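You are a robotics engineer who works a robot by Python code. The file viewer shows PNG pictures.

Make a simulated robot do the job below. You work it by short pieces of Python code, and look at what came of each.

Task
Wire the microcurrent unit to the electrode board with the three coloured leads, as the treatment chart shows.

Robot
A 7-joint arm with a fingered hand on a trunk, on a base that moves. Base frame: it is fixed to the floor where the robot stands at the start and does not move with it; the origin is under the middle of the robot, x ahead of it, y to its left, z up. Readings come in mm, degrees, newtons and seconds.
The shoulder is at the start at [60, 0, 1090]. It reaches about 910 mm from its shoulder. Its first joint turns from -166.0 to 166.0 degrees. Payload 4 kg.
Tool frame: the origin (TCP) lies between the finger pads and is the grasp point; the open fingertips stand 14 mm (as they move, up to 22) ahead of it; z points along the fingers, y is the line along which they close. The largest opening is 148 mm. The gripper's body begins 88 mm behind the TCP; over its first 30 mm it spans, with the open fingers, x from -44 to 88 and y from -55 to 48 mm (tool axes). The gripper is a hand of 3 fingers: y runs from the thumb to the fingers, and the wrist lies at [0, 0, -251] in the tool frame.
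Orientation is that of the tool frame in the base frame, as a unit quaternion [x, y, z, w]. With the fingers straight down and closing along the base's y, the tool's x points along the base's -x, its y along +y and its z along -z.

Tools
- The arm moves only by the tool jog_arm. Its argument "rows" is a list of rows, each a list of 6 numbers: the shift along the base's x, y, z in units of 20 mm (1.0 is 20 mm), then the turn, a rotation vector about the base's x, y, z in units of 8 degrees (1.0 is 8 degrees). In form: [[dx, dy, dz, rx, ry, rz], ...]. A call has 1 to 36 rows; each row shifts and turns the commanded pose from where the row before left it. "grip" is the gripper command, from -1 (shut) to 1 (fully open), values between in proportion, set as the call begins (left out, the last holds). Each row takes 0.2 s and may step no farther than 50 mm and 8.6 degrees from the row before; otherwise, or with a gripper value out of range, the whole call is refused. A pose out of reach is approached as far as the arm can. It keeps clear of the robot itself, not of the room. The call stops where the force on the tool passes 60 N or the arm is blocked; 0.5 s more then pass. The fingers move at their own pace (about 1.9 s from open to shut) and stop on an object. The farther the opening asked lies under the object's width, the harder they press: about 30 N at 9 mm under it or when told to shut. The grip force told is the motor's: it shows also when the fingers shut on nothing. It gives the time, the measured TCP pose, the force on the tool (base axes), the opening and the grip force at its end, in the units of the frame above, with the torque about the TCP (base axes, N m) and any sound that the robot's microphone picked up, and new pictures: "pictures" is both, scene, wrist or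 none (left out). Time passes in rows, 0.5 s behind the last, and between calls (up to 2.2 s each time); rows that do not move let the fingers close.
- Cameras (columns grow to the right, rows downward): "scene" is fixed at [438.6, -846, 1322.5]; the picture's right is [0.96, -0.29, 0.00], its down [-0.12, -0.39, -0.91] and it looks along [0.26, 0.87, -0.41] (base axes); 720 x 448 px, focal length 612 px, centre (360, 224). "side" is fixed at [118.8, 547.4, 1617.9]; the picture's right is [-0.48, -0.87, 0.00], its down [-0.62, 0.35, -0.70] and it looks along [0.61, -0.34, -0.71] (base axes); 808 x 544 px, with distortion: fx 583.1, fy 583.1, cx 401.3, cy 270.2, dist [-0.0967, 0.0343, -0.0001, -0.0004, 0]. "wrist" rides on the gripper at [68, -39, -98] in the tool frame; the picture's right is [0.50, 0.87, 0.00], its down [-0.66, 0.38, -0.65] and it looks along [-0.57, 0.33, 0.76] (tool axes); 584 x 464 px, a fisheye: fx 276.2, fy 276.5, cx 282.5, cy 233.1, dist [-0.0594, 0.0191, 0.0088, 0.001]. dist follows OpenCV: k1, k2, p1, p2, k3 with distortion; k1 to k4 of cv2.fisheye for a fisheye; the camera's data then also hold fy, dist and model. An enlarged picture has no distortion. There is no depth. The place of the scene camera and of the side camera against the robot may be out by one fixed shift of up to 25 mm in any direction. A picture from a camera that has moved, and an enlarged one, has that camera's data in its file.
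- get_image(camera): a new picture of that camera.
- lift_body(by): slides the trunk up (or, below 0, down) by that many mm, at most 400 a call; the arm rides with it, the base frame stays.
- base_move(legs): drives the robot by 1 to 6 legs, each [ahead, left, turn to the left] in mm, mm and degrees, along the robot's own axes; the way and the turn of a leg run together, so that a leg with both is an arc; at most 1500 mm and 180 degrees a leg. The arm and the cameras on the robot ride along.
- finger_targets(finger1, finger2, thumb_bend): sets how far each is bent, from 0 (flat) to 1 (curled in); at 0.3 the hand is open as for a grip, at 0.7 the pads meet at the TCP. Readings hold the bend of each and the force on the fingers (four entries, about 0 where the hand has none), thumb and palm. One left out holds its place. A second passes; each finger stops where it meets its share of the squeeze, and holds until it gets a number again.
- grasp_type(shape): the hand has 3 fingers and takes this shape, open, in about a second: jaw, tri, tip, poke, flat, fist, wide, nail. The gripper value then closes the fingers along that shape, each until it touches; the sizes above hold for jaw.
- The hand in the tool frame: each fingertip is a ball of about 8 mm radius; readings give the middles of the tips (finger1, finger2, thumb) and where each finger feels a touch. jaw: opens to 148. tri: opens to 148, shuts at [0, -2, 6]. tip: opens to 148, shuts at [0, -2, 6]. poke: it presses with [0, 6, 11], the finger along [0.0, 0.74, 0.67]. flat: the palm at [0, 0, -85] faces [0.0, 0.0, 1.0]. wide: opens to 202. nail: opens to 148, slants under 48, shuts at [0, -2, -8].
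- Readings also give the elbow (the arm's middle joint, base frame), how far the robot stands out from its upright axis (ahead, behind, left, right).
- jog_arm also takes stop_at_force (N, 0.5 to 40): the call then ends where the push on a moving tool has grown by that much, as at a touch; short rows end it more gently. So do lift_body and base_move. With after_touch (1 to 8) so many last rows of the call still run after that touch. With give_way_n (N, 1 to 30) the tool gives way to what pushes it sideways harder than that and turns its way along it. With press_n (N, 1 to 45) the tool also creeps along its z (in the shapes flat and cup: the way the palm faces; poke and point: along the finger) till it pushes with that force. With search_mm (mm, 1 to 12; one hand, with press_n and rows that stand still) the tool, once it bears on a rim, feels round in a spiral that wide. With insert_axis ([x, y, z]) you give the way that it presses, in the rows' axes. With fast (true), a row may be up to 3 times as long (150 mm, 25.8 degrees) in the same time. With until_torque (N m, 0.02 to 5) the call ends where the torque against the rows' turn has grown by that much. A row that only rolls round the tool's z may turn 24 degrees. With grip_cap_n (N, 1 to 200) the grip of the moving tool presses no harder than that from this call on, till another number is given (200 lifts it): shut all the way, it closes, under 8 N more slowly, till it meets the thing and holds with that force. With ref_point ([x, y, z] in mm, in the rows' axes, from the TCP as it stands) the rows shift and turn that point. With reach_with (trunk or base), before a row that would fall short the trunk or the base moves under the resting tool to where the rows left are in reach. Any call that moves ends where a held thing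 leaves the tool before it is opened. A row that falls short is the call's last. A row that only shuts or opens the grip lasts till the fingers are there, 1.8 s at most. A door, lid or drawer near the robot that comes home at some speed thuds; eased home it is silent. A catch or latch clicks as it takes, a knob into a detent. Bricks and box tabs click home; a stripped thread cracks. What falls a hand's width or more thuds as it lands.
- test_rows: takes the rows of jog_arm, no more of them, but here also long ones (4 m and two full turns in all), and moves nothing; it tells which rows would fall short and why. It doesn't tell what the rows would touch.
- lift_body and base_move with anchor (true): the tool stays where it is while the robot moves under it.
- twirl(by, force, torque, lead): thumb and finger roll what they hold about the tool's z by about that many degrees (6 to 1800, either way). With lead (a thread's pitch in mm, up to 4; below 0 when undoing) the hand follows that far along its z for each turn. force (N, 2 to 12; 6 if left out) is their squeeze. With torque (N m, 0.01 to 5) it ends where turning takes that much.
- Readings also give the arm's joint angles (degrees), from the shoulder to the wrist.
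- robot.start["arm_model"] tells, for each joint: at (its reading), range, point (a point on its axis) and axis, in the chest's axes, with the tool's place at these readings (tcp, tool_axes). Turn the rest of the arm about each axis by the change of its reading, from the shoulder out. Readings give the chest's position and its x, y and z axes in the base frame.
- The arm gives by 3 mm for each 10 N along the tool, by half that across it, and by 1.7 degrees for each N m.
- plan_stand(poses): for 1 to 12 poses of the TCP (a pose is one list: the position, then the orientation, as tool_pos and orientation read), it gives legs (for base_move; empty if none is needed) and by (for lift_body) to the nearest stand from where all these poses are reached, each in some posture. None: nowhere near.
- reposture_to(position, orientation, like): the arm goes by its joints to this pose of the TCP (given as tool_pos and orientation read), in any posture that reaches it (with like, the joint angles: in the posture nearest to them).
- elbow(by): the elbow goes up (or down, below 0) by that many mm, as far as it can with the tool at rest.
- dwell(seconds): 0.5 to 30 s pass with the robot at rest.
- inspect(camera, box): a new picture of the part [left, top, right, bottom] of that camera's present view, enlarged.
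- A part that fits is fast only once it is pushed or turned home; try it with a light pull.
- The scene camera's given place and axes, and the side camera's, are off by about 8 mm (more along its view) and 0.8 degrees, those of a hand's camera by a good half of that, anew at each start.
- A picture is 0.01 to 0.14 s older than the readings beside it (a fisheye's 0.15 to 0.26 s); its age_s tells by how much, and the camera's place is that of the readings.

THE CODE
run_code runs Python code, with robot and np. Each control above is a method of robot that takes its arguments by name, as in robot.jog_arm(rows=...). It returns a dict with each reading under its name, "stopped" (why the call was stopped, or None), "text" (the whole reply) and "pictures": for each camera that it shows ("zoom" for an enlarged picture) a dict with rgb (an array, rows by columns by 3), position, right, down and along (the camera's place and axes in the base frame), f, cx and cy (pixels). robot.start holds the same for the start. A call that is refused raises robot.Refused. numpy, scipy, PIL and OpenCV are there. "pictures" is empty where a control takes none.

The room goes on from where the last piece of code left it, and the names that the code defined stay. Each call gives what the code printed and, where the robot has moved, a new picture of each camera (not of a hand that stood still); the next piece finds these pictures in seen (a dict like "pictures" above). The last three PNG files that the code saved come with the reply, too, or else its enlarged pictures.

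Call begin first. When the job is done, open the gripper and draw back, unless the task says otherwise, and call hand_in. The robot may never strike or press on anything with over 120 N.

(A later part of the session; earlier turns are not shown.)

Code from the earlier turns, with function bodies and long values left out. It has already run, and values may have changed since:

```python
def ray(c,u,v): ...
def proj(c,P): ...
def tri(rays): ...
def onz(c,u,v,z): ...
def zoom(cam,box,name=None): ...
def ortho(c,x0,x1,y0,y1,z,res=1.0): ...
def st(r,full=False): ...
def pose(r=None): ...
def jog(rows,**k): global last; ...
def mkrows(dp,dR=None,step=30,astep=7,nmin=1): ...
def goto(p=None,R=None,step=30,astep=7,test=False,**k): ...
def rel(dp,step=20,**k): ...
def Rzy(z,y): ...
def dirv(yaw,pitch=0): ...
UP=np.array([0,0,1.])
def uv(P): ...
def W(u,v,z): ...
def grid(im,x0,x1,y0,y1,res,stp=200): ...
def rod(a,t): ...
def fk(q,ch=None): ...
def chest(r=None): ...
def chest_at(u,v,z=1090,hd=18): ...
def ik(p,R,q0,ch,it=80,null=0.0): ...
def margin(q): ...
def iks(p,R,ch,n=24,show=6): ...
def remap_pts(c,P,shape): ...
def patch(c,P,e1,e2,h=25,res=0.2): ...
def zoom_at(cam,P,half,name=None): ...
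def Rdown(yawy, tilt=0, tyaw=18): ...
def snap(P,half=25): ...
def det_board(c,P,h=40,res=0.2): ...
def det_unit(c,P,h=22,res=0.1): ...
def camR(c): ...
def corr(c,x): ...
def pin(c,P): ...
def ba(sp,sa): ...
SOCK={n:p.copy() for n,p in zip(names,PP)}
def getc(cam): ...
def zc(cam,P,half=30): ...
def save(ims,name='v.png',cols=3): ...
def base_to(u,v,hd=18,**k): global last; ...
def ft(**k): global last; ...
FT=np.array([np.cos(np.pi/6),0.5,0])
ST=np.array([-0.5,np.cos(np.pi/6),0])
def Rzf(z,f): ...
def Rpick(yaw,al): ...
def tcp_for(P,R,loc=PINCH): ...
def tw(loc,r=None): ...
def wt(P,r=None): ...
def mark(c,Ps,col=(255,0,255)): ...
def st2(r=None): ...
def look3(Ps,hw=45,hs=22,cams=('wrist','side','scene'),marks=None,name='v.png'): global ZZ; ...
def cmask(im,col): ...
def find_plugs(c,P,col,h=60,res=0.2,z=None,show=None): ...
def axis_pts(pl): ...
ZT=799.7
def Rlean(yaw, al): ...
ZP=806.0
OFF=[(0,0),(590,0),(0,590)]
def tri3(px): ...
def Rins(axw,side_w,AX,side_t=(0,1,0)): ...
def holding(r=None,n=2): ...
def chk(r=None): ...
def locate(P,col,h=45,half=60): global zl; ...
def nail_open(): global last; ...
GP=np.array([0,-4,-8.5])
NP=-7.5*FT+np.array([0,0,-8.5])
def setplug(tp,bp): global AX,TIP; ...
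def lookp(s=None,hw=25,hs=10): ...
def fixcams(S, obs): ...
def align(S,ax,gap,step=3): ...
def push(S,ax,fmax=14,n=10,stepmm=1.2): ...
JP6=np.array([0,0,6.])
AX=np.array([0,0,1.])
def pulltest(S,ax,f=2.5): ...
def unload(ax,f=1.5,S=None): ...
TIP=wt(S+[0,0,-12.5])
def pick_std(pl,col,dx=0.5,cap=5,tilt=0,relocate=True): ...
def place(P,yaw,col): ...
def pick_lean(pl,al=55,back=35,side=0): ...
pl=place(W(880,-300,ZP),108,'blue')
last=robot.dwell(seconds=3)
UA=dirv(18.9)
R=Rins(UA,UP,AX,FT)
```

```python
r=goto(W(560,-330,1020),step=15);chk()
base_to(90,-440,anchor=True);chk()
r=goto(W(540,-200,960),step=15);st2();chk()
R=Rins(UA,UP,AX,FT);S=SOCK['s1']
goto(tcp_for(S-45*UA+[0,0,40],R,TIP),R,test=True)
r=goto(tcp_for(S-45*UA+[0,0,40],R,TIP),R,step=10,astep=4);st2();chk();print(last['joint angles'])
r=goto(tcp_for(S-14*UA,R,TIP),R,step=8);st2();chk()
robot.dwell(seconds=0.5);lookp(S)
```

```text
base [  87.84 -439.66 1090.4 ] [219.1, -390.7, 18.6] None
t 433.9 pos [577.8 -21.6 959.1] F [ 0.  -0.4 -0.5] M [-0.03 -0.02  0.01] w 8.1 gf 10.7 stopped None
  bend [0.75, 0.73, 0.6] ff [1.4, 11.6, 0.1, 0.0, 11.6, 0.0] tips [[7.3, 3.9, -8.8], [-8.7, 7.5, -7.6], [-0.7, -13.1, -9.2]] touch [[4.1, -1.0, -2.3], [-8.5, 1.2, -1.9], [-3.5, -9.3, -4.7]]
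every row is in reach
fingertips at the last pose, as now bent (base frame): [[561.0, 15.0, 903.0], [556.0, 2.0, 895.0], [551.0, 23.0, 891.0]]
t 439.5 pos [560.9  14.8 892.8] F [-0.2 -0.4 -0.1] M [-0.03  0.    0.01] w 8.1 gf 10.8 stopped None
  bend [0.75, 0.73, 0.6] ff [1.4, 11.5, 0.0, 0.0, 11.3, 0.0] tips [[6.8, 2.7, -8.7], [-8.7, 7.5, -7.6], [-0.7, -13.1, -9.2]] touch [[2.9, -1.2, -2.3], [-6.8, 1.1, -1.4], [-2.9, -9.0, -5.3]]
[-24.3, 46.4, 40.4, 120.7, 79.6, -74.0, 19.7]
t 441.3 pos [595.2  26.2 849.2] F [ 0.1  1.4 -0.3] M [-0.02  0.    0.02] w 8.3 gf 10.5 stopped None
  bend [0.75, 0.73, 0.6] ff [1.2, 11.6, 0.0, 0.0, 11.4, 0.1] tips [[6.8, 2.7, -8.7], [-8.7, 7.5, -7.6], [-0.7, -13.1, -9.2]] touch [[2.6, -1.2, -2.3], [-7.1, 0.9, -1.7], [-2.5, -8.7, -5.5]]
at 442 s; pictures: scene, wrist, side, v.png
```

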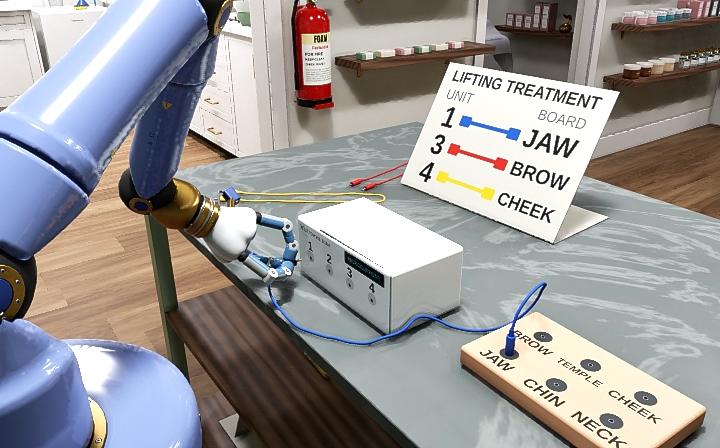

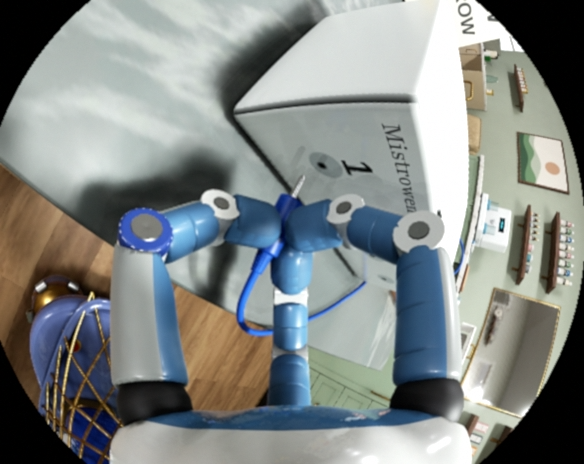

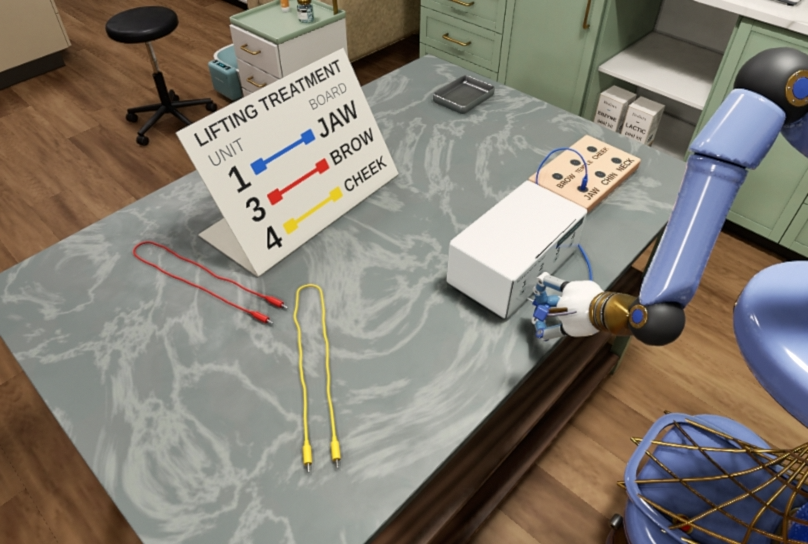

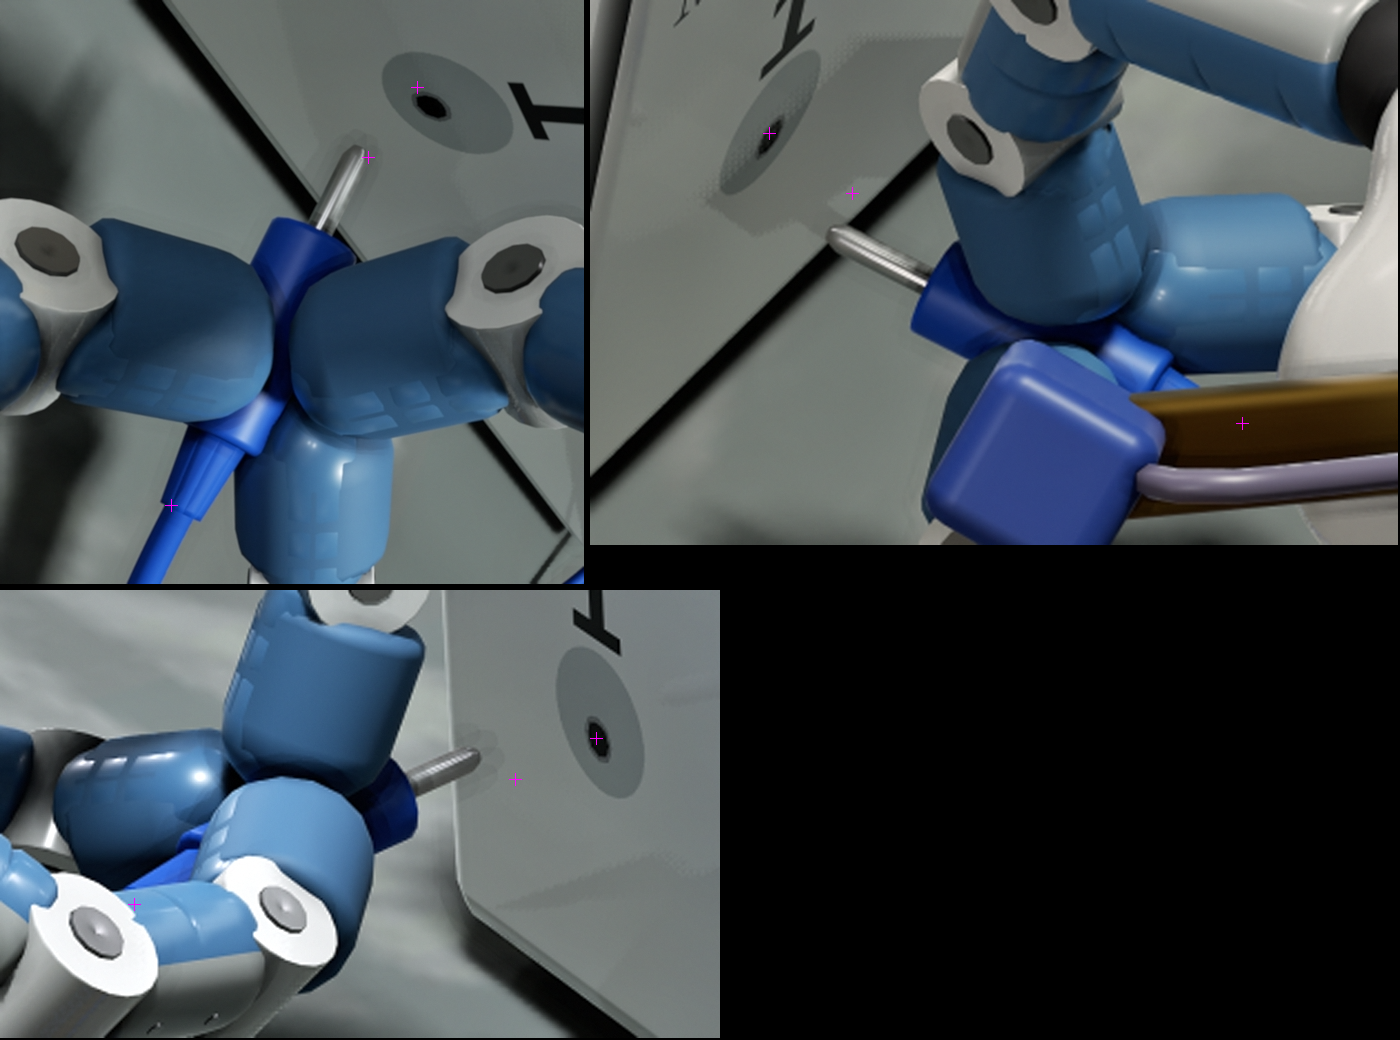

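```python
def setplug2(tp,lp):
    # tp: tip pixel per camera, lp: any other pixel on the plug's axis per camera
    global TIP,AX
    t,e=tri3(tp);N=[];Wt=[]
    for z,p,q_,o in zip(ZZ,tp,lp,OFF):
        if p is None or q_ is None: continue
        a=ray(z,p[0]-o[0],p[1]-o[1])[1];b=ray(z,q_[0]-o[0],q_[1]-o[1])[1];n=np.cross(a,b);N.append(n/np.linalg.norm(n)*np.hypot(p[0]-q_[0],p[1]-q_[1])/300)
    u_,s_,vt=np.linalg.svd(np.array(N));a=vt[-1];Rr=pose()[1]
    if Rr.inv().apply(a)[2]<0:a=-a
    TIP=wt(t);AX=Rr.inv().apply(a);print('err',e,'sv',s_*10,'TIP',TIP,'AX',AX*100,'alpha %.1f side %.1f'%(np.degrees(np.arccos(AX[2])),np.degrees(np.arcsin(AX@ST))),'world yaw %.1f pitch %.1f'%(np.degrees(np.arctan2(a[1],a[0])),np.degrees(np.arcsin(-a[2]))))
    for f in np.array(last['fingertips']):
        d=f-TIP;pp=d-(d@AX)*AX;print('  along %.1f s %.1f n %.1f'%(d@AX,pp@ST,pp@np.cross(ST,AX)))
fixcams(S,[(431,105),(770,139),(598,740)])
setplug2([(360,147),(830,234),(479,752)],[(181,510),(1160,374),(412,786)])
r=jog([[0]*6]*6,grip=-1,grip_cap_n=20);st2();chk()
r=align(S,UA,8);st2();robot.dwell(seconds=1);lookp(S)
```

```text
shift [ 0.2   2.48 -1.68]
  shift [ 0.5  -0.19  0.46]
  shift [-0.23  0.19  0.26]
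err [0.06 0.29 0.31] sv [18.    2.63  0.53] TIP [19.1  -3.04 18.8 ] AX [78.77  2.84 61.55] alpha 52.0 side -21.7 world yaw 32.1 pitch -5.7
  along -26.5 s 1.4 n 14.4
  along -37.8 s 9.1 n 6.8
  along -33.1 s -11.0 n 5.8
t 443.0 pos [595.2  26.  849. ] F [-0.4 -0.5  0.2] M [0.02 0.02 0.03] w 7.6 gf 13.5 stopped None
  bend [0.76, 0.73, 0.6] ff [3.1, 14.1, 0.0, 0.1, 15.5, 0.0] tips [[4.5, 2.6, -9.6], [-9.3, 7.0, -9.3], [-0.7, -13.1, -9.2]] touch [[1.7, -1.3, -3.1], [-7.6, 0.9, -2.0], [-3.2, -10.5, -3.8]]
turn 13.9 tip off [-6.97  4.68 -0.89]
t 444.9 pos [598.1  26.1 853.3] F [-0.2  0.2  0.2] M [ 0.02 -0.01  0.01] w 7.5 gf 14.0 stopped None
  bend [0.75, 0.73, 0.6] ff [3.5, 14.4, 0.1, 0.0, 15.5, 0.0] tips [[6.1, 3.5, -10.2], [-9.3, 7.0, -9.3], [-0.7, -13.1, -9.2]] touch [[2.0, -0.7, -3.0], [-6.3, 0.8, -2.5], [-3.8, -9.2, -3.9]]
at 446 s; pictures: scene, wrist, side, v.png
```

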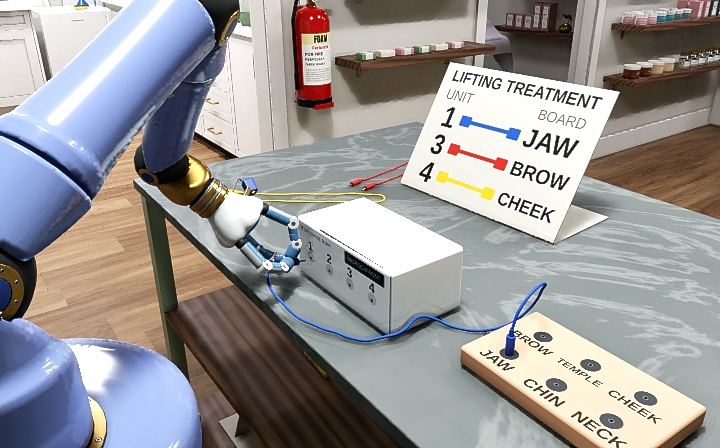

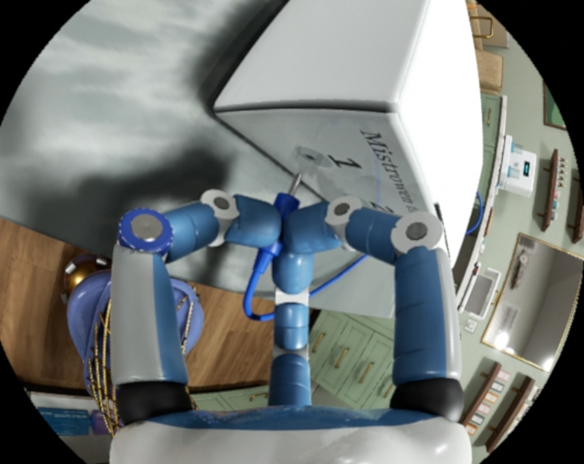

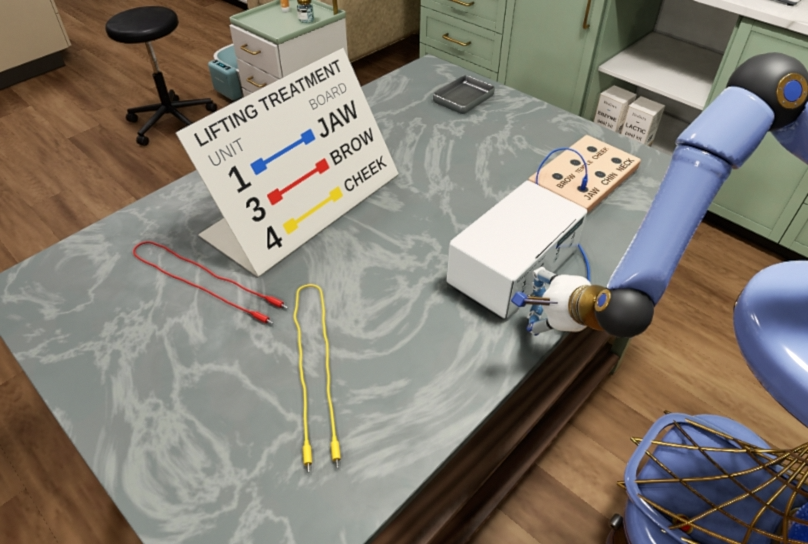

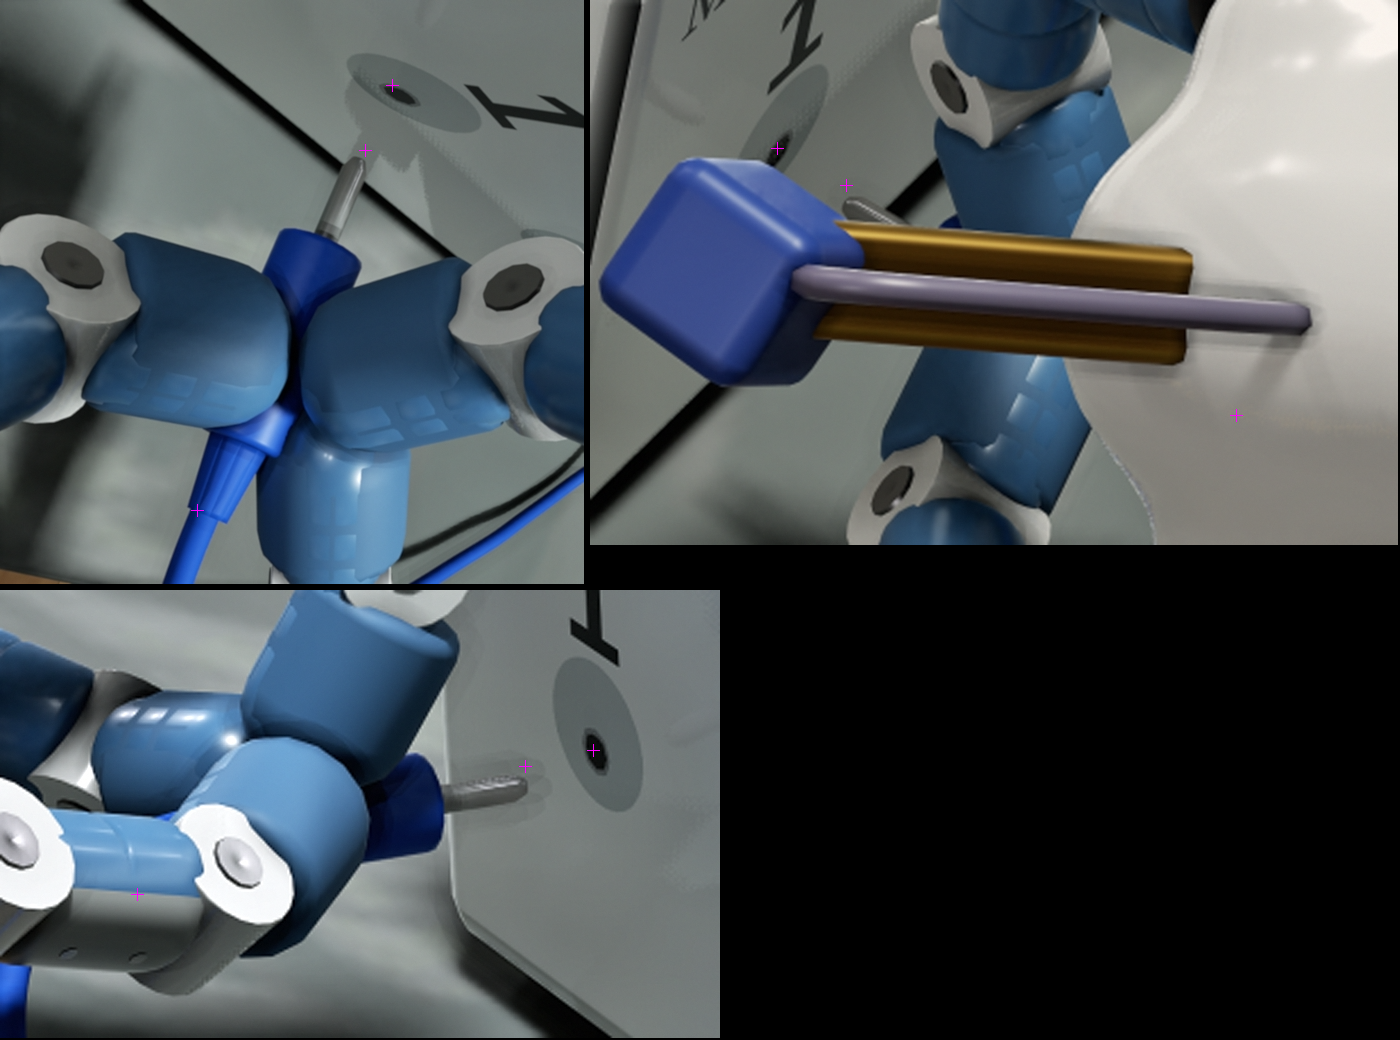

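```python
fixcams(S,[(401,95),(779,153),(595,752)])
setplug2([(358,157),(845,203),(527,786)],[(208,516),None,(444,799)])
r=align(S,UA,6);st2();robot.dwell(seconds=1)
def lookt(S,hw=22,hs=8):
    P=np.vstack([tw(np.array([TIP,TIP-52.5*AX])),S]);look3(P,hw=hw,hs=hs,marks=np.vstack([P,tw(TIP-15*AX)]))
lookt(S)
```

```text
shift [ 0.11  1.39 -1.11]
  shift [ 0.53 -0.05  0.38]
  shift [-0.15  0.15  0.23]
err [0.31 0.22 0.12] sv [13.01  2.62] TIP [17.77 -4.3  20.47] AX [68.84  3.22 72.46] alpha 43.6 side -18.4 world yaw 14.8 pitch 7.3
  along -30.0 s 3.1 n 14.3
  along -39.8 s 10.7 n 5.3
  along -34.5 s -9.3 n 3.4
turn 8.4 tip off [-3.53 -0.99 -1.75]
t 447.2 pos [601.2  24.9 851.5] F [-0.6 -0.6  0.5] M [ 0.   -0.01  0.04] w 6.9 gf 14.2 stopped None
  bend [0.75, 0.73, 0.6] ff [4.2, 14.5, 0.0, 0.1, 16.7, 0.0] tips [[6.5, 3.4, -8.5], [-8.0, 8.1, -8.3], [-0.7, -13.1, -9.2]] touch [[3.2, -2.1, -1.9], [-6.3, 0.6, -2.0], [-4.0, -10.0, -3.9]]
at 448 s; pictures: scene, wrist, side, v.png
```

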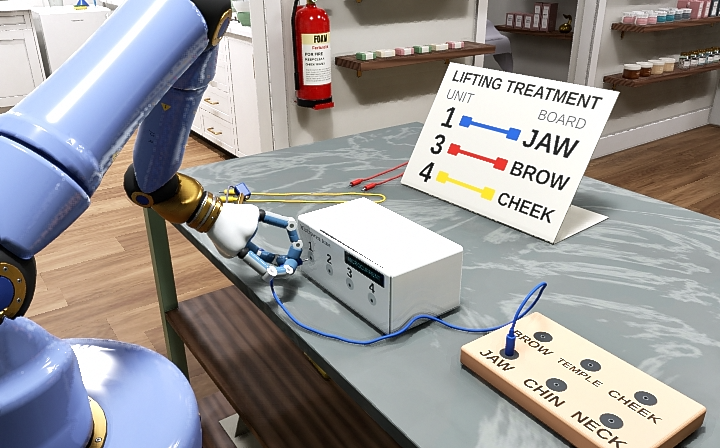

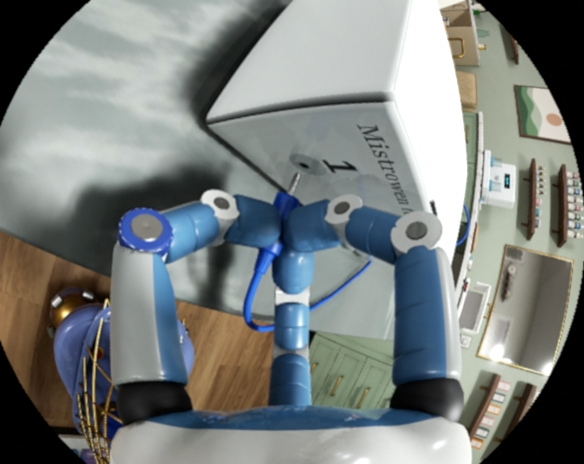

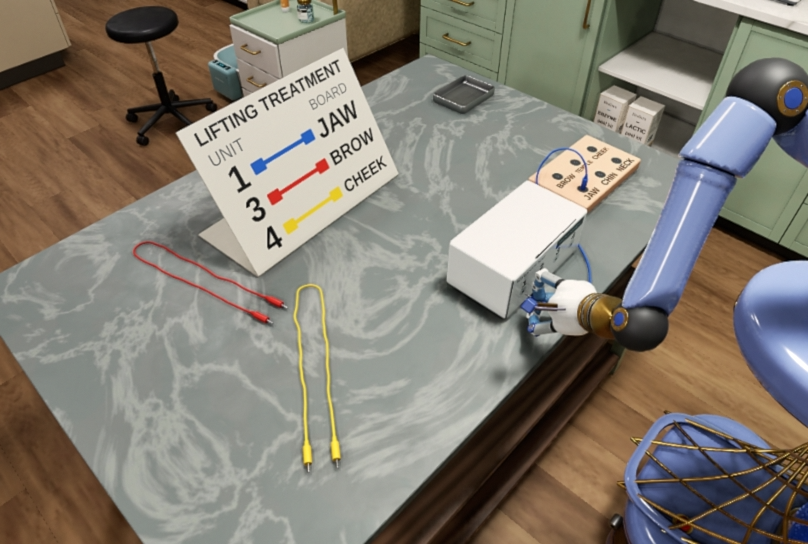

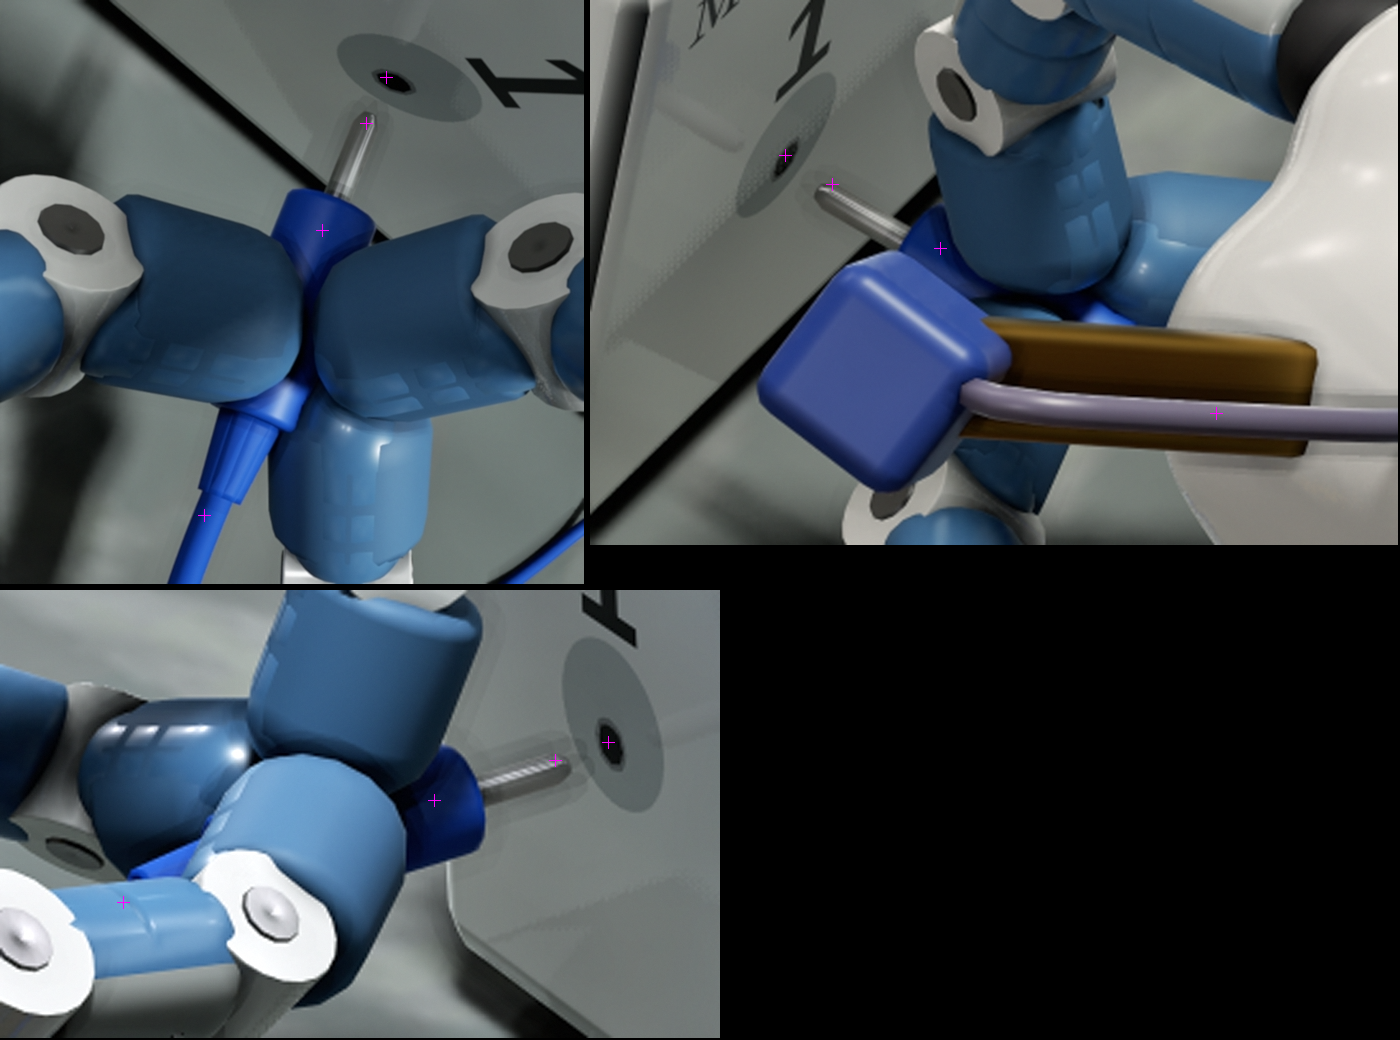

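```python
fixcams(S,[(394,82),(786,160),(611,745)])
setplug2([(371,113),(818,188),(571,766)],[(220,497),(903,241),(482,792)])
r=align(S,UA,2,step=2);st2()
push(S,UA,fmax=9,n=12,stepmm=1.3)
lookt(S)
```

```text
shift [-0.09  0.87 -0.81]
  shift [ 0.43 -0.08  0.34]
  shift [-0.27  0.23  0.33]
err [0.12 0.12 0.02] sv [14.18  2.98  0.11] TIP [18.54 -5.08 22.26] AX [66.32  2.66 74.8 ] alpha 41.6 side -18.0 world yaw 18.2 pitch 1.9
  along -30.8 s 3.9 n 13.4
  along -40.1 s 12.3 n 5.7
  along -36.5 s -8.6 n 3.0
turn 2.0 tip off [-2.8  -0.59 -1.15]
t 449.0 pos [606.7  26.8 850.6] F [-0.3 -0.2  0.2] M [-0.01 -0.01 -0.02] w 6.8 gf 14.3 stopped None
  bend [0.75, 0.73, 0.6] ff [3.6, 14.8, 0.0, 0.0, 16.8, 0.0] tips [[6.5, 3.4, -8.5], [-8.0, 8.1, -8.3], [-0.7, -13.1, -9.2]] touch [[4.0, -1.0, -1.8], [-5.9, 1.0, -2.0], [-3.8, -10.2, -3.7]]
depth 0.6 Fax -0.1 F [ 0.03  0.12 -0.35] ff [3.6, 14.8, 0.0, 0.0, 16.7, 0.0] t1 [3.5, -1.3, -1.8] None []
depth 0.9 Fax 0.3 F [-0.25 -0.18 -0.07] ff [3.6, 14.7, 0.0, 0.0, 16.8, 0.0] t1 [3.3, -1.4, -2.1] None []
depth 0.8 Fax 0.3 F [-0.21 -0.18 -0.23] ff [3.5, 14.8, 0.0, 0.0, 16.9, 0.0] t1 [2.8, -1.4, -2.3] None []
depth 2.8 Fax 0.3 F [-0.4   0.28 -0.25] ff [3.5, 14.8, 0.0, 0.0, 16.8, 0.0] t1 [2.5, -0.6, -1.9] None []
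depth 3.9 Fax 0.9 F [-0.86 -0.25  0.43] ff [3.6, 15.1, 0.0, 0.0, 17.0, 0.0] t1 [2.5, -1.9, -1.7] None []
depth 6.6 Fax 3.2 F [-2.87 -1.49 -0.27] ff [7.5, 18.6, 0.0, 0.0, 21.2, 0.0] t1 [3.5, -3.2, -2.5] None []
depth 7.0 Fax 3.9 F [-3.56 -1.6   0.24] ff [7.1, 19.2, 0.0, 0.0, 20.6, 0.0] t1 [3.4, -1.5, -2.4] None []
depth 7.3 Fax 3.1 F [-2.75 -1.46  0.15] ff [7.2, 19.3, 0.0, 0.0, 20.7, 0.0] t1 [3.5, -2.3, -2.0] None []
depth 9.6 Fax 3.2 F [-2.7  -1.86 -0.06] ff [7.0, 19.5, 0.0, 0.0, 20.6, 0.0] t1 [3.2, -1.5, -2.0] None []
depth 9.2 Fax 4.4 F [-3.84 -2.29  0.02] ff [7.3, 19.5, 0.1, 0.1, 21.1, 0.0] t1 [3.3, -2.0, -2.4] None []
depth 9.8 Fax 5.8 F [-5.16 -2.69  0.51] ff [7.6, 19.7, 0.0, 0.0, 21.1, 0.1] t1 [2.2, -2.6, -1.4] None []
depth 10.9 Fax 7.2 F [-6.68 -2.8  -0.07] ff [7.6, 20.2, 0.0, 0.0, 21.3, 0.0] t1 [2.1, -0.9, -2.1] None []
at 460 s; pictures: scene, wrist, side, v.png
```

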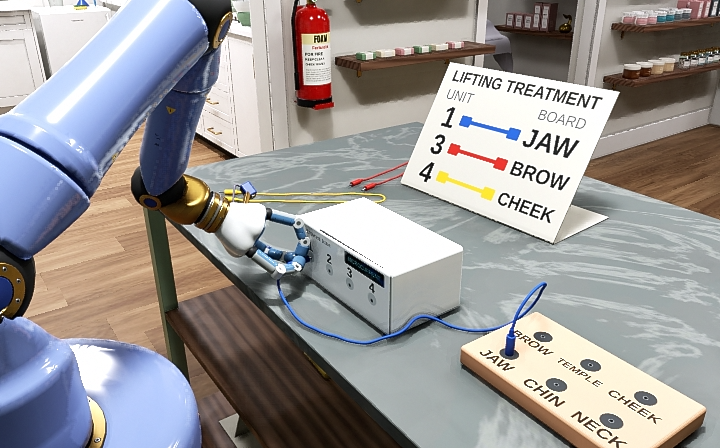

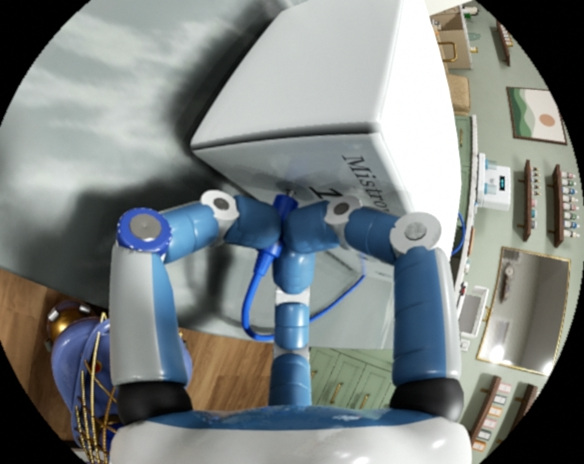

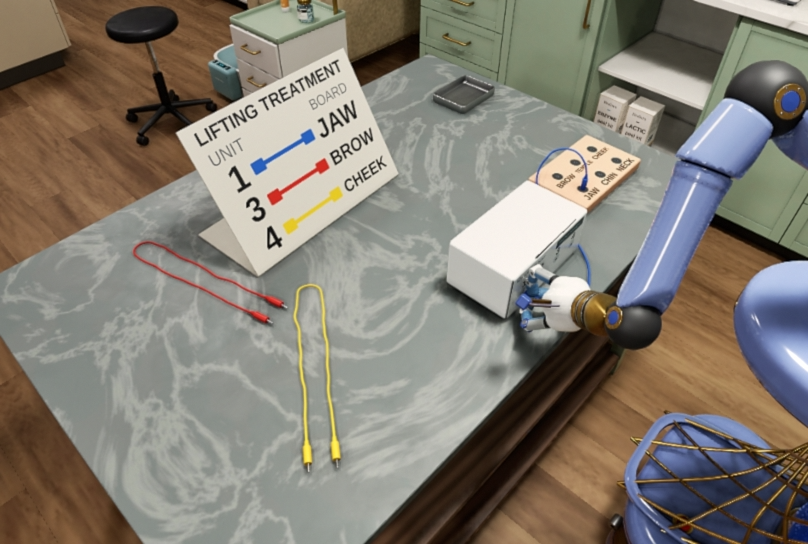

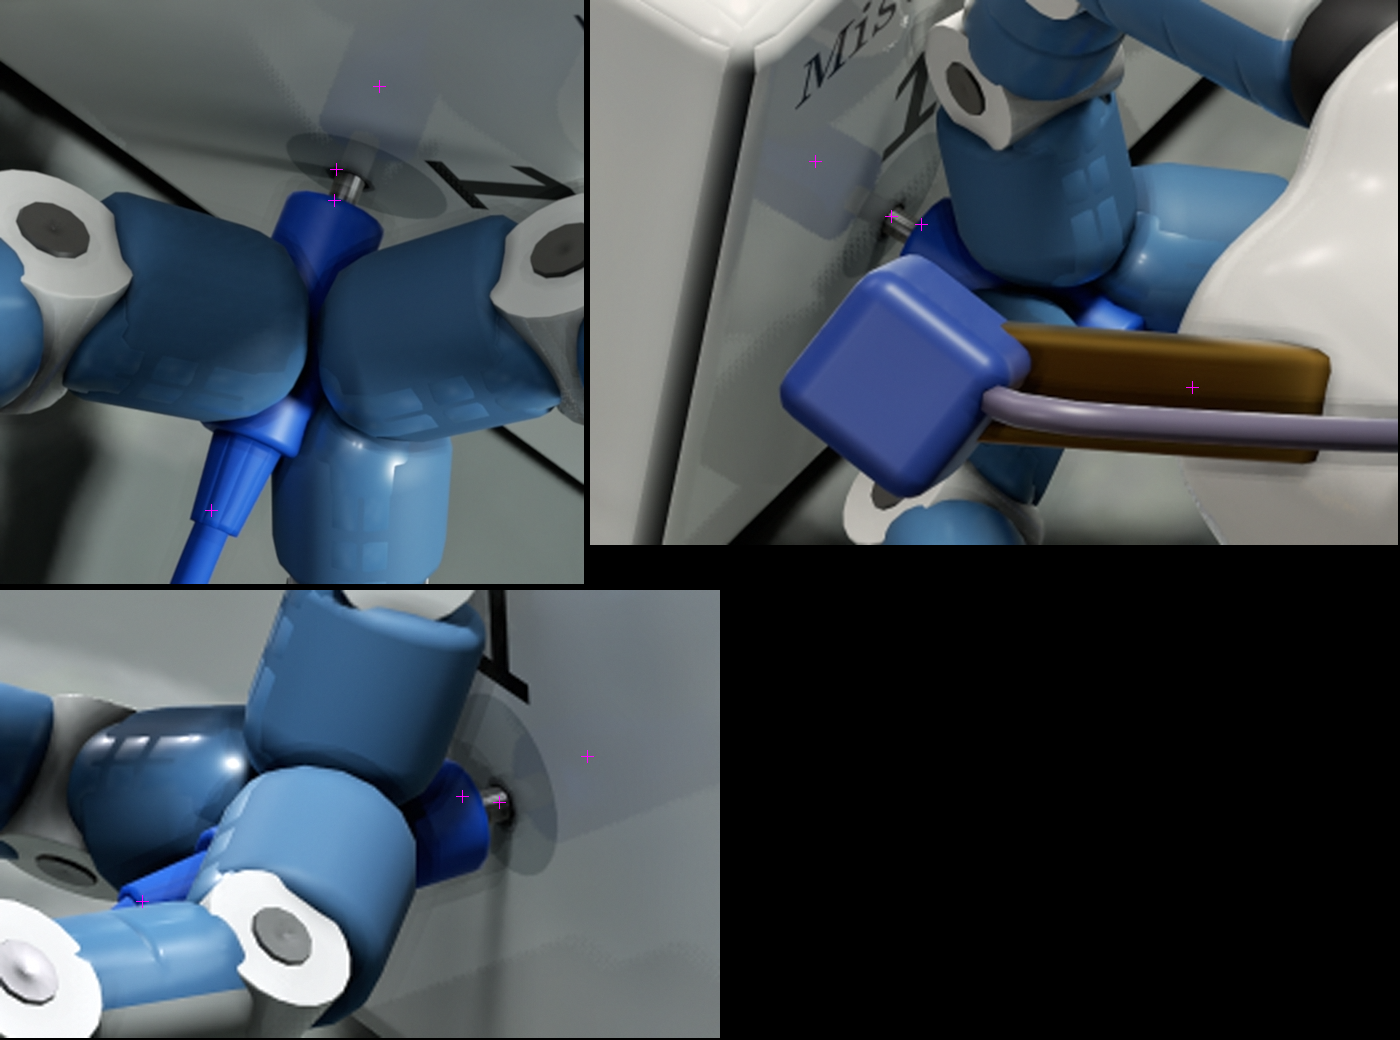

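```python
push(S,UA,fmax=11.5,n=6,stepmm=1.0)
lookt(S)
```

```text
depth 11.8 Fax 9.2 F [-8.55 -3.55  0.39] ff [8.9, 20.4, 0.0, 0.0, 21.4, 0.0] t1 [1.4, -0.8, -2.8] None []
depth 12.0 Fax 10.7 F [-9.84 -4.37  0.65] ff [7.0, 20.6, 0.0, 0.0, 21.5, 0.1] t1 [2.7, -0.7, -2.9] None []
depth 12.0 Fax 10.6 F [-9.67 -4.6   0.01] ff [5.3, 21.2, 0.1, 0.1, 21.7, 0.0] t1 [2.5, -1.0, -3.0] None []
depth 15.3 Fax 7.3 F [-6.74 -2.94  2.85] ff [4.1, 0.0, 0.0, 0.1, 0.0, 0.0] t1 [29.6, 13.3, -7.7] None []
depth 15.3 Fax 8.6 F [-8.42 -2.09  5.62] ff [5.8, 0.1, 0.0, 0.0, 0.0, 0.1] t1 [29.2, 13.9, -8.7] None []
depth 15.2 Fax 10.8 F [-10.07  -3.98   4.95] ff [7.8, 0.0, 0.1, 0.1, 0.0, 0.0] t1 [28.7, 13.1, -7.6] None []
at 466 s; pictures: scene, wrist, side, v.png
```

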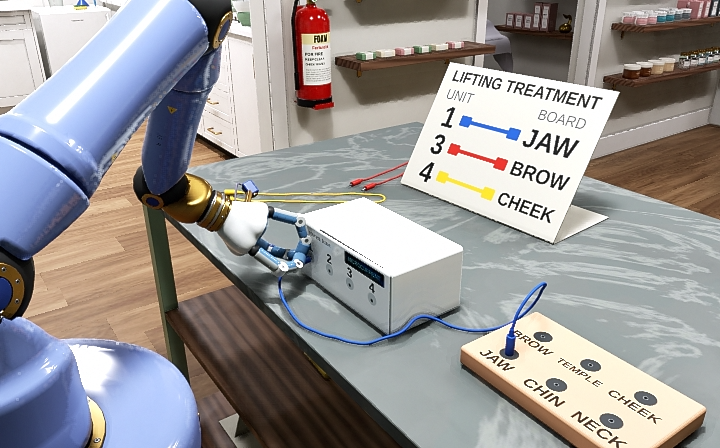

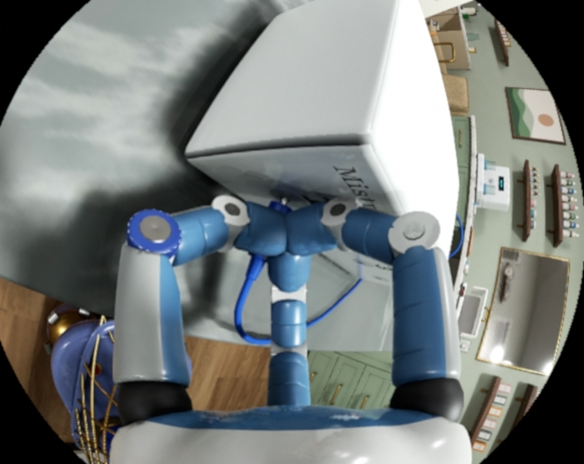

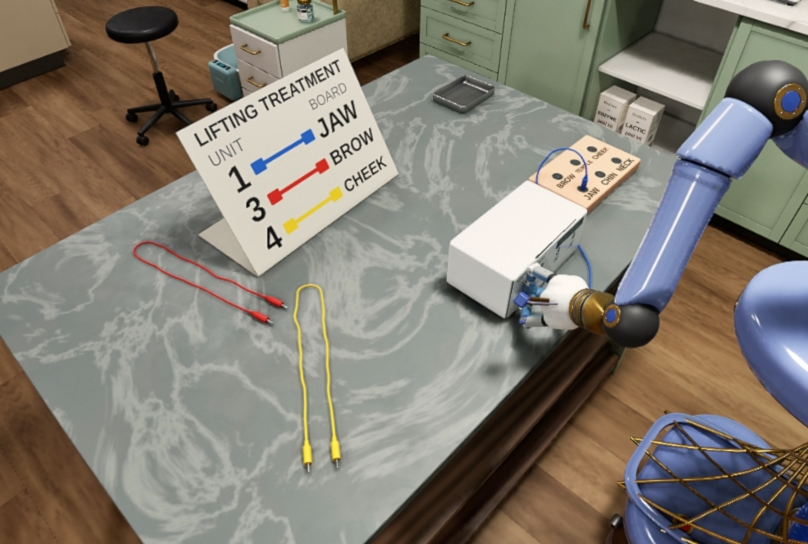

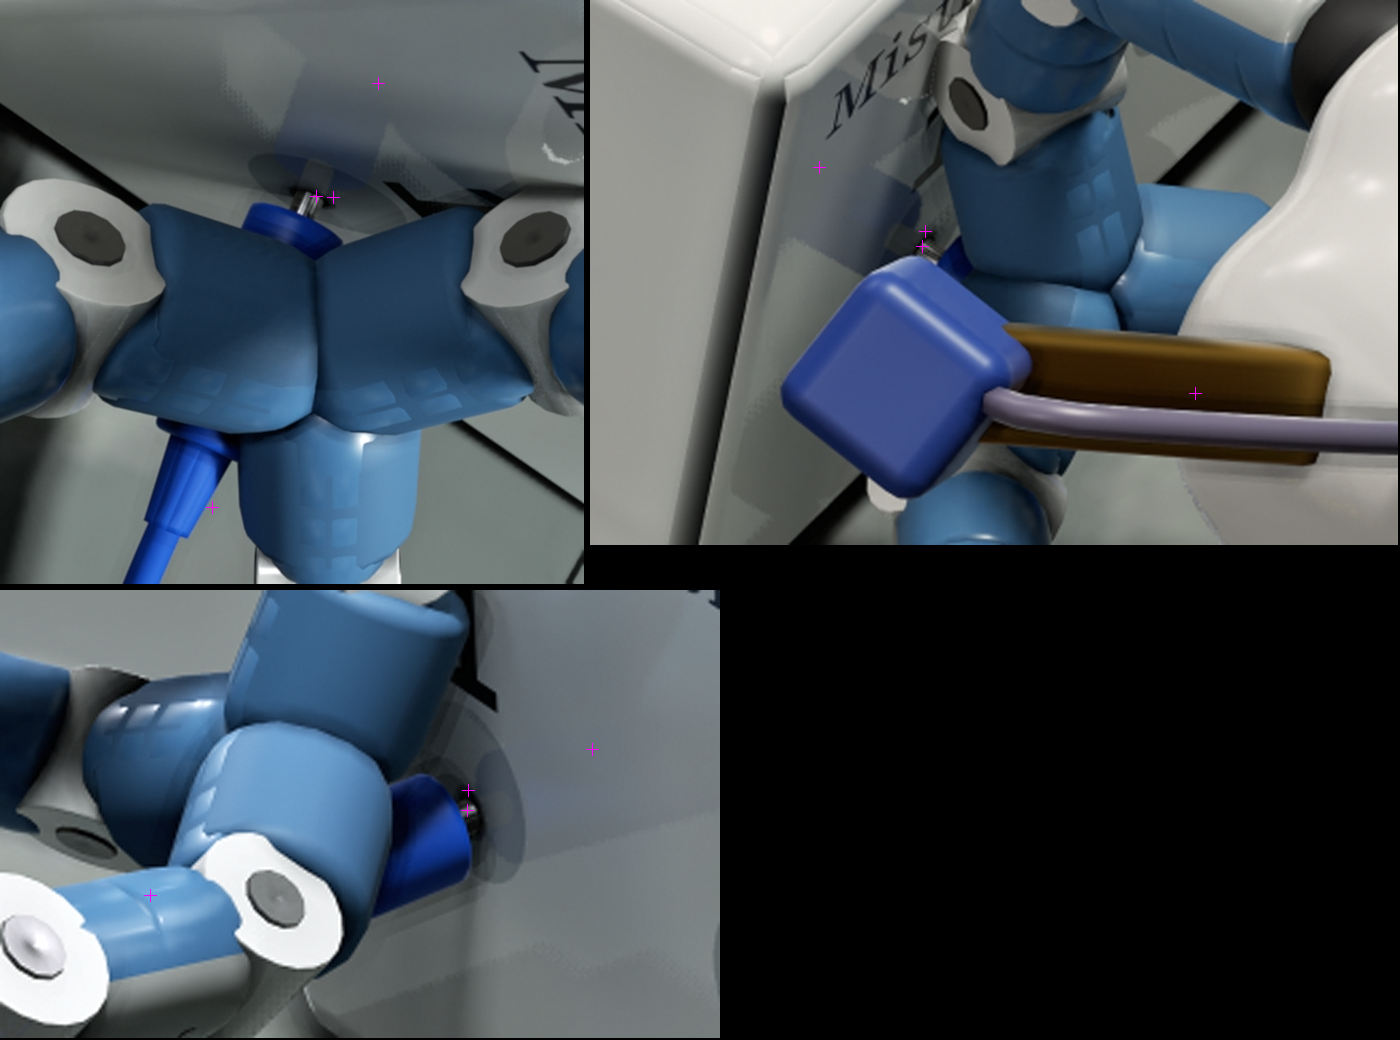

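```python
r=rel(-8*UA+[0,0,3],step=2);st2()
r=rel(-50*UA+[0,0,60],step=10);st2()
last=robot.grasp_type(shape='jaw');r=jog([[0]*6]*3,grip=-0.45,grip_cap_n=200)
R=Rpick(18.9,10);C=S-23*UA
goto(tcp_for(C-10*UA+[0,0,50],R,JP6),R,test=True)
r=goto(tcp_for(C-10*UA+[0,0,50],R,JP6),R,step=10,astep=4);st(r,True)
r=goto(tcp_for(C-3*UA+[0,0,20],R,JP6),R,step=8)
r=goto(tcp_for(C,R,JP6),R,step=4,stop_at_force=3);st2();robot.dwell(seconds=0.5)
P=np.array([S,S-27*UA,S-37.5*UA]);look3(P,hw=35,hs=14,marks=np.vstack([P,tw(JP6)]));
```

```text
t 467.4 pos [619.1  31.  855.8] F [0.1 0.5 2.6] M [0.   0.04 0.  ] w 1.9 gf 20.4 stopped None
  bend [0.76, 0.76, 0.88] ff [0.1, 0.1, 0.1, 0.0, 0.1, 0.0] tips [[4.9, 1.5, -9.1], [-6.0, 4.3, -10.0], [0.4, -7.8, -9.8]] touch None
t 468.3 pos [611.7  27.5 862.3] F [ 0.   0.2 -0.1] M [ 0.    0.   -0.02] w 0.1 gf 19.8 stopped stopped in row 3: the held thing left the tool; the commanded pose is now the measured one
  bend [0.76, 0.76, 0.87] ff [0.0, 0.1, 0.1, 0.0, 0.0, 0.1] tips [[5.7, 1.8, -8.6], [-5.4, 4.1, -10.5], [-0.1, -7.5, -10.3]] touch None
every row is in reach
fingertips at the last pose, as now bent (base frame): [[607.0, 29.0, 929.0], [607.0, 6.0, 886.0], [592.0, 50.0, 884.0]]
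t 474.9 pos [597.5  26.4 900. ] F [-0.3  0.2 -0.4] M [ 0.01  0.03 -0.01] w 40.8 gf 0.1 stopped None
  bend [0.59, 0.59, 0.59] ff [0.1, 0.0, 0.1, 0.0, 0.0, 0.0] tips [[24.0, 14.1, 5.5], [-24.5, 14.1, 5.7], [-0.2, -28.6, 6.2]] q [-34.2, 56.3, 22.7, 126.6, 47.8, -94.0, 48.0]
t 477.4 pos [603.7  29.5 850.3] F [-0.1  0.3 -0.7] M [0.01 0.04 0.  ] w 41.1 gf 0.2 stopped None
  bend [0.59, 0.59, 0.59] ff [0.0, 0.0, 0.1, 0.0, 0.0, 0.0] tips [[24.0, 14.1, 5.5], [-24.5, 14.1, 5.7], [-0.2, -28.6, 6.2]] touch None
at 478 s; pictures: scene, wrist, side, v.png
```

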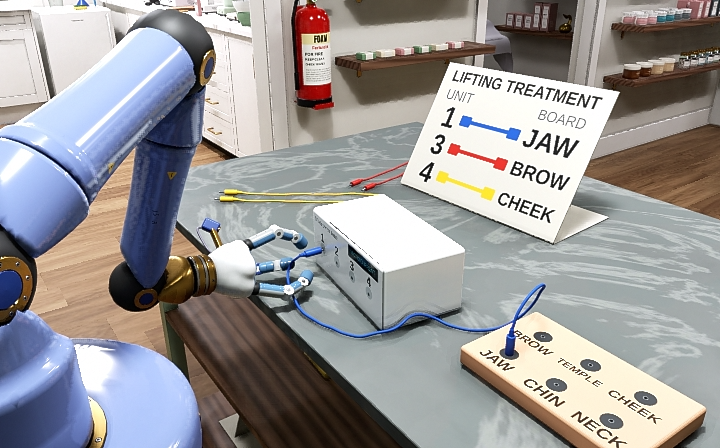

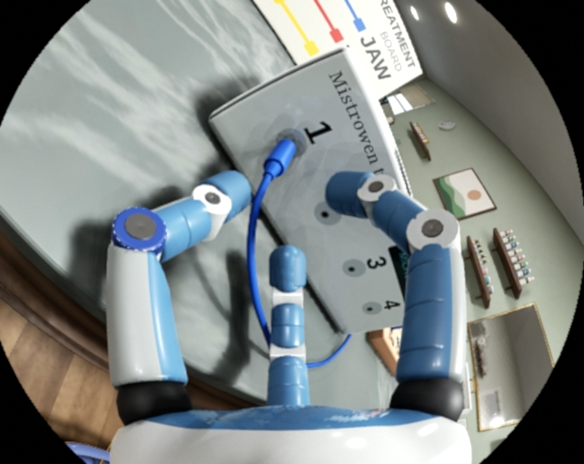

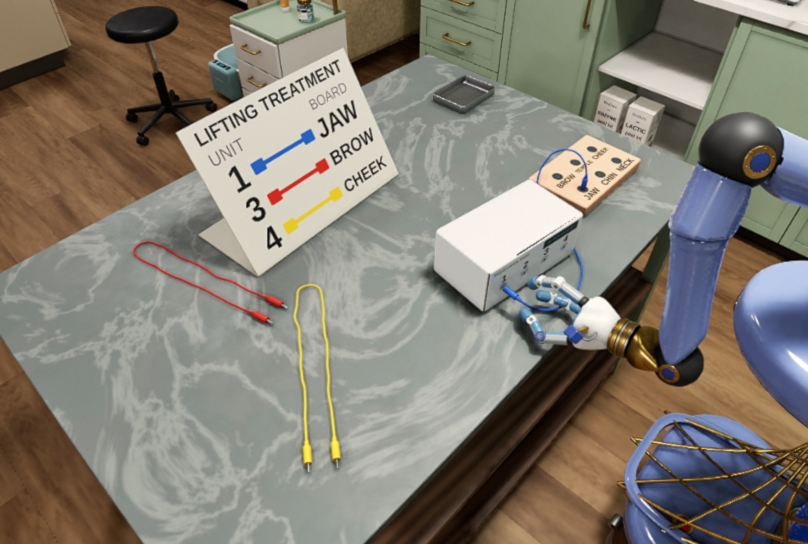

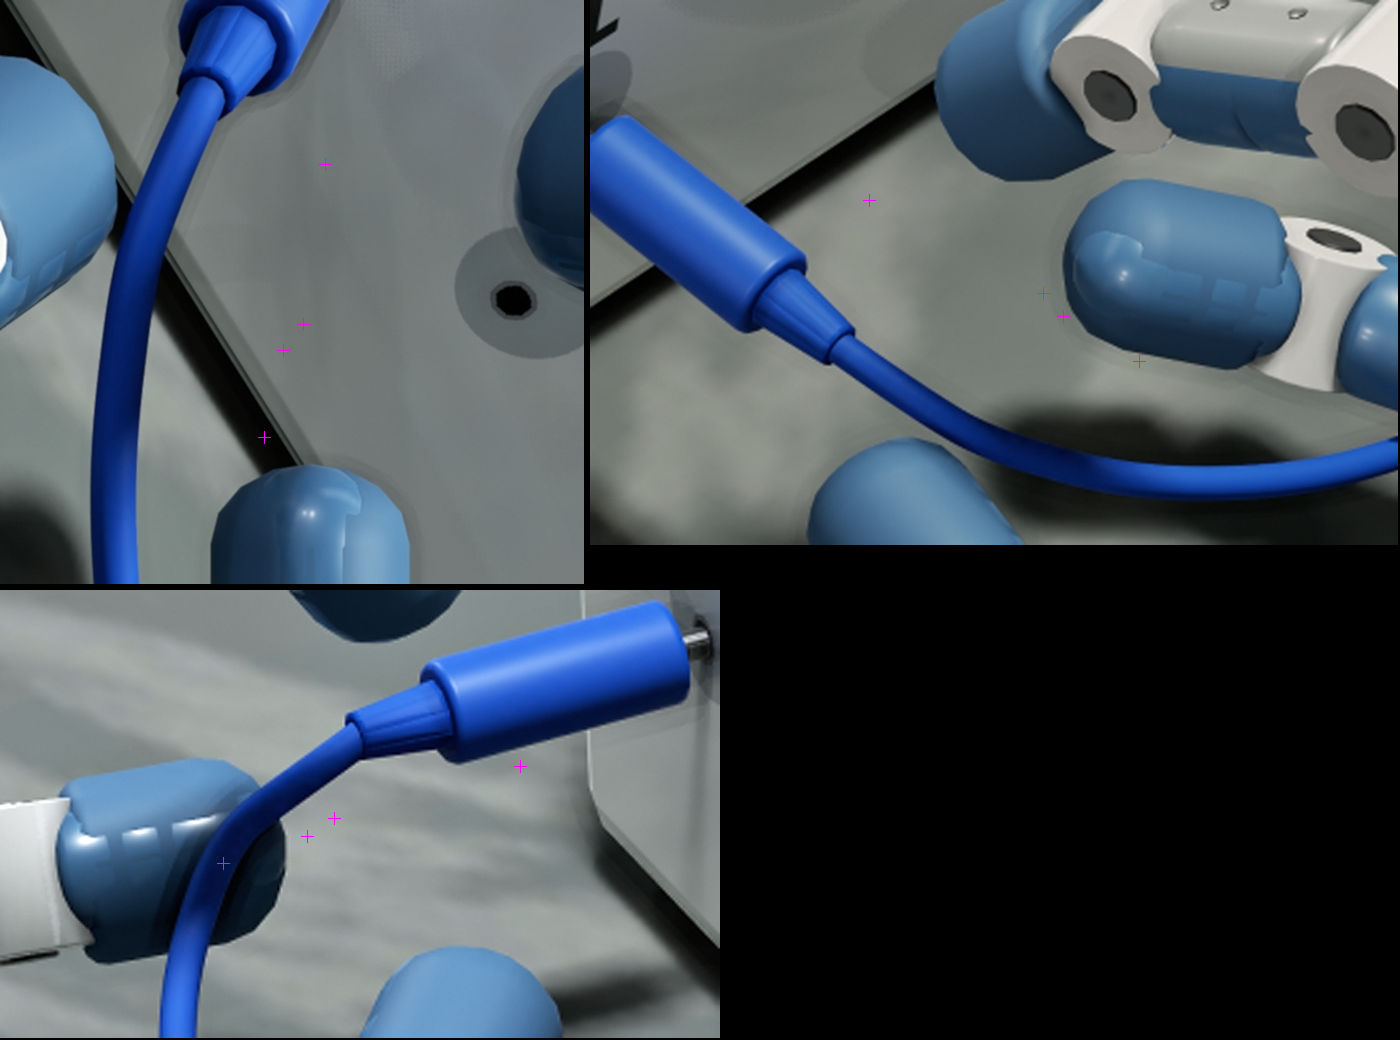

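```python
def must(r):
    assert not r['stopped'],r['stopped']
    return r
must(rel(-10*UA+[0,0,70],step=10));robot.dwell(seconds=0.5)
SOCK0={k:v.copy() for k,v in SOCK.items()}
SPn=np.array([SOCK[k] for k in ['s1','s2','s3','s4']])
look3(SPn+20*UA,hw=45,hs=25);
```

```text
at 480 s; pictures: scene, wrist, side, v.png
```

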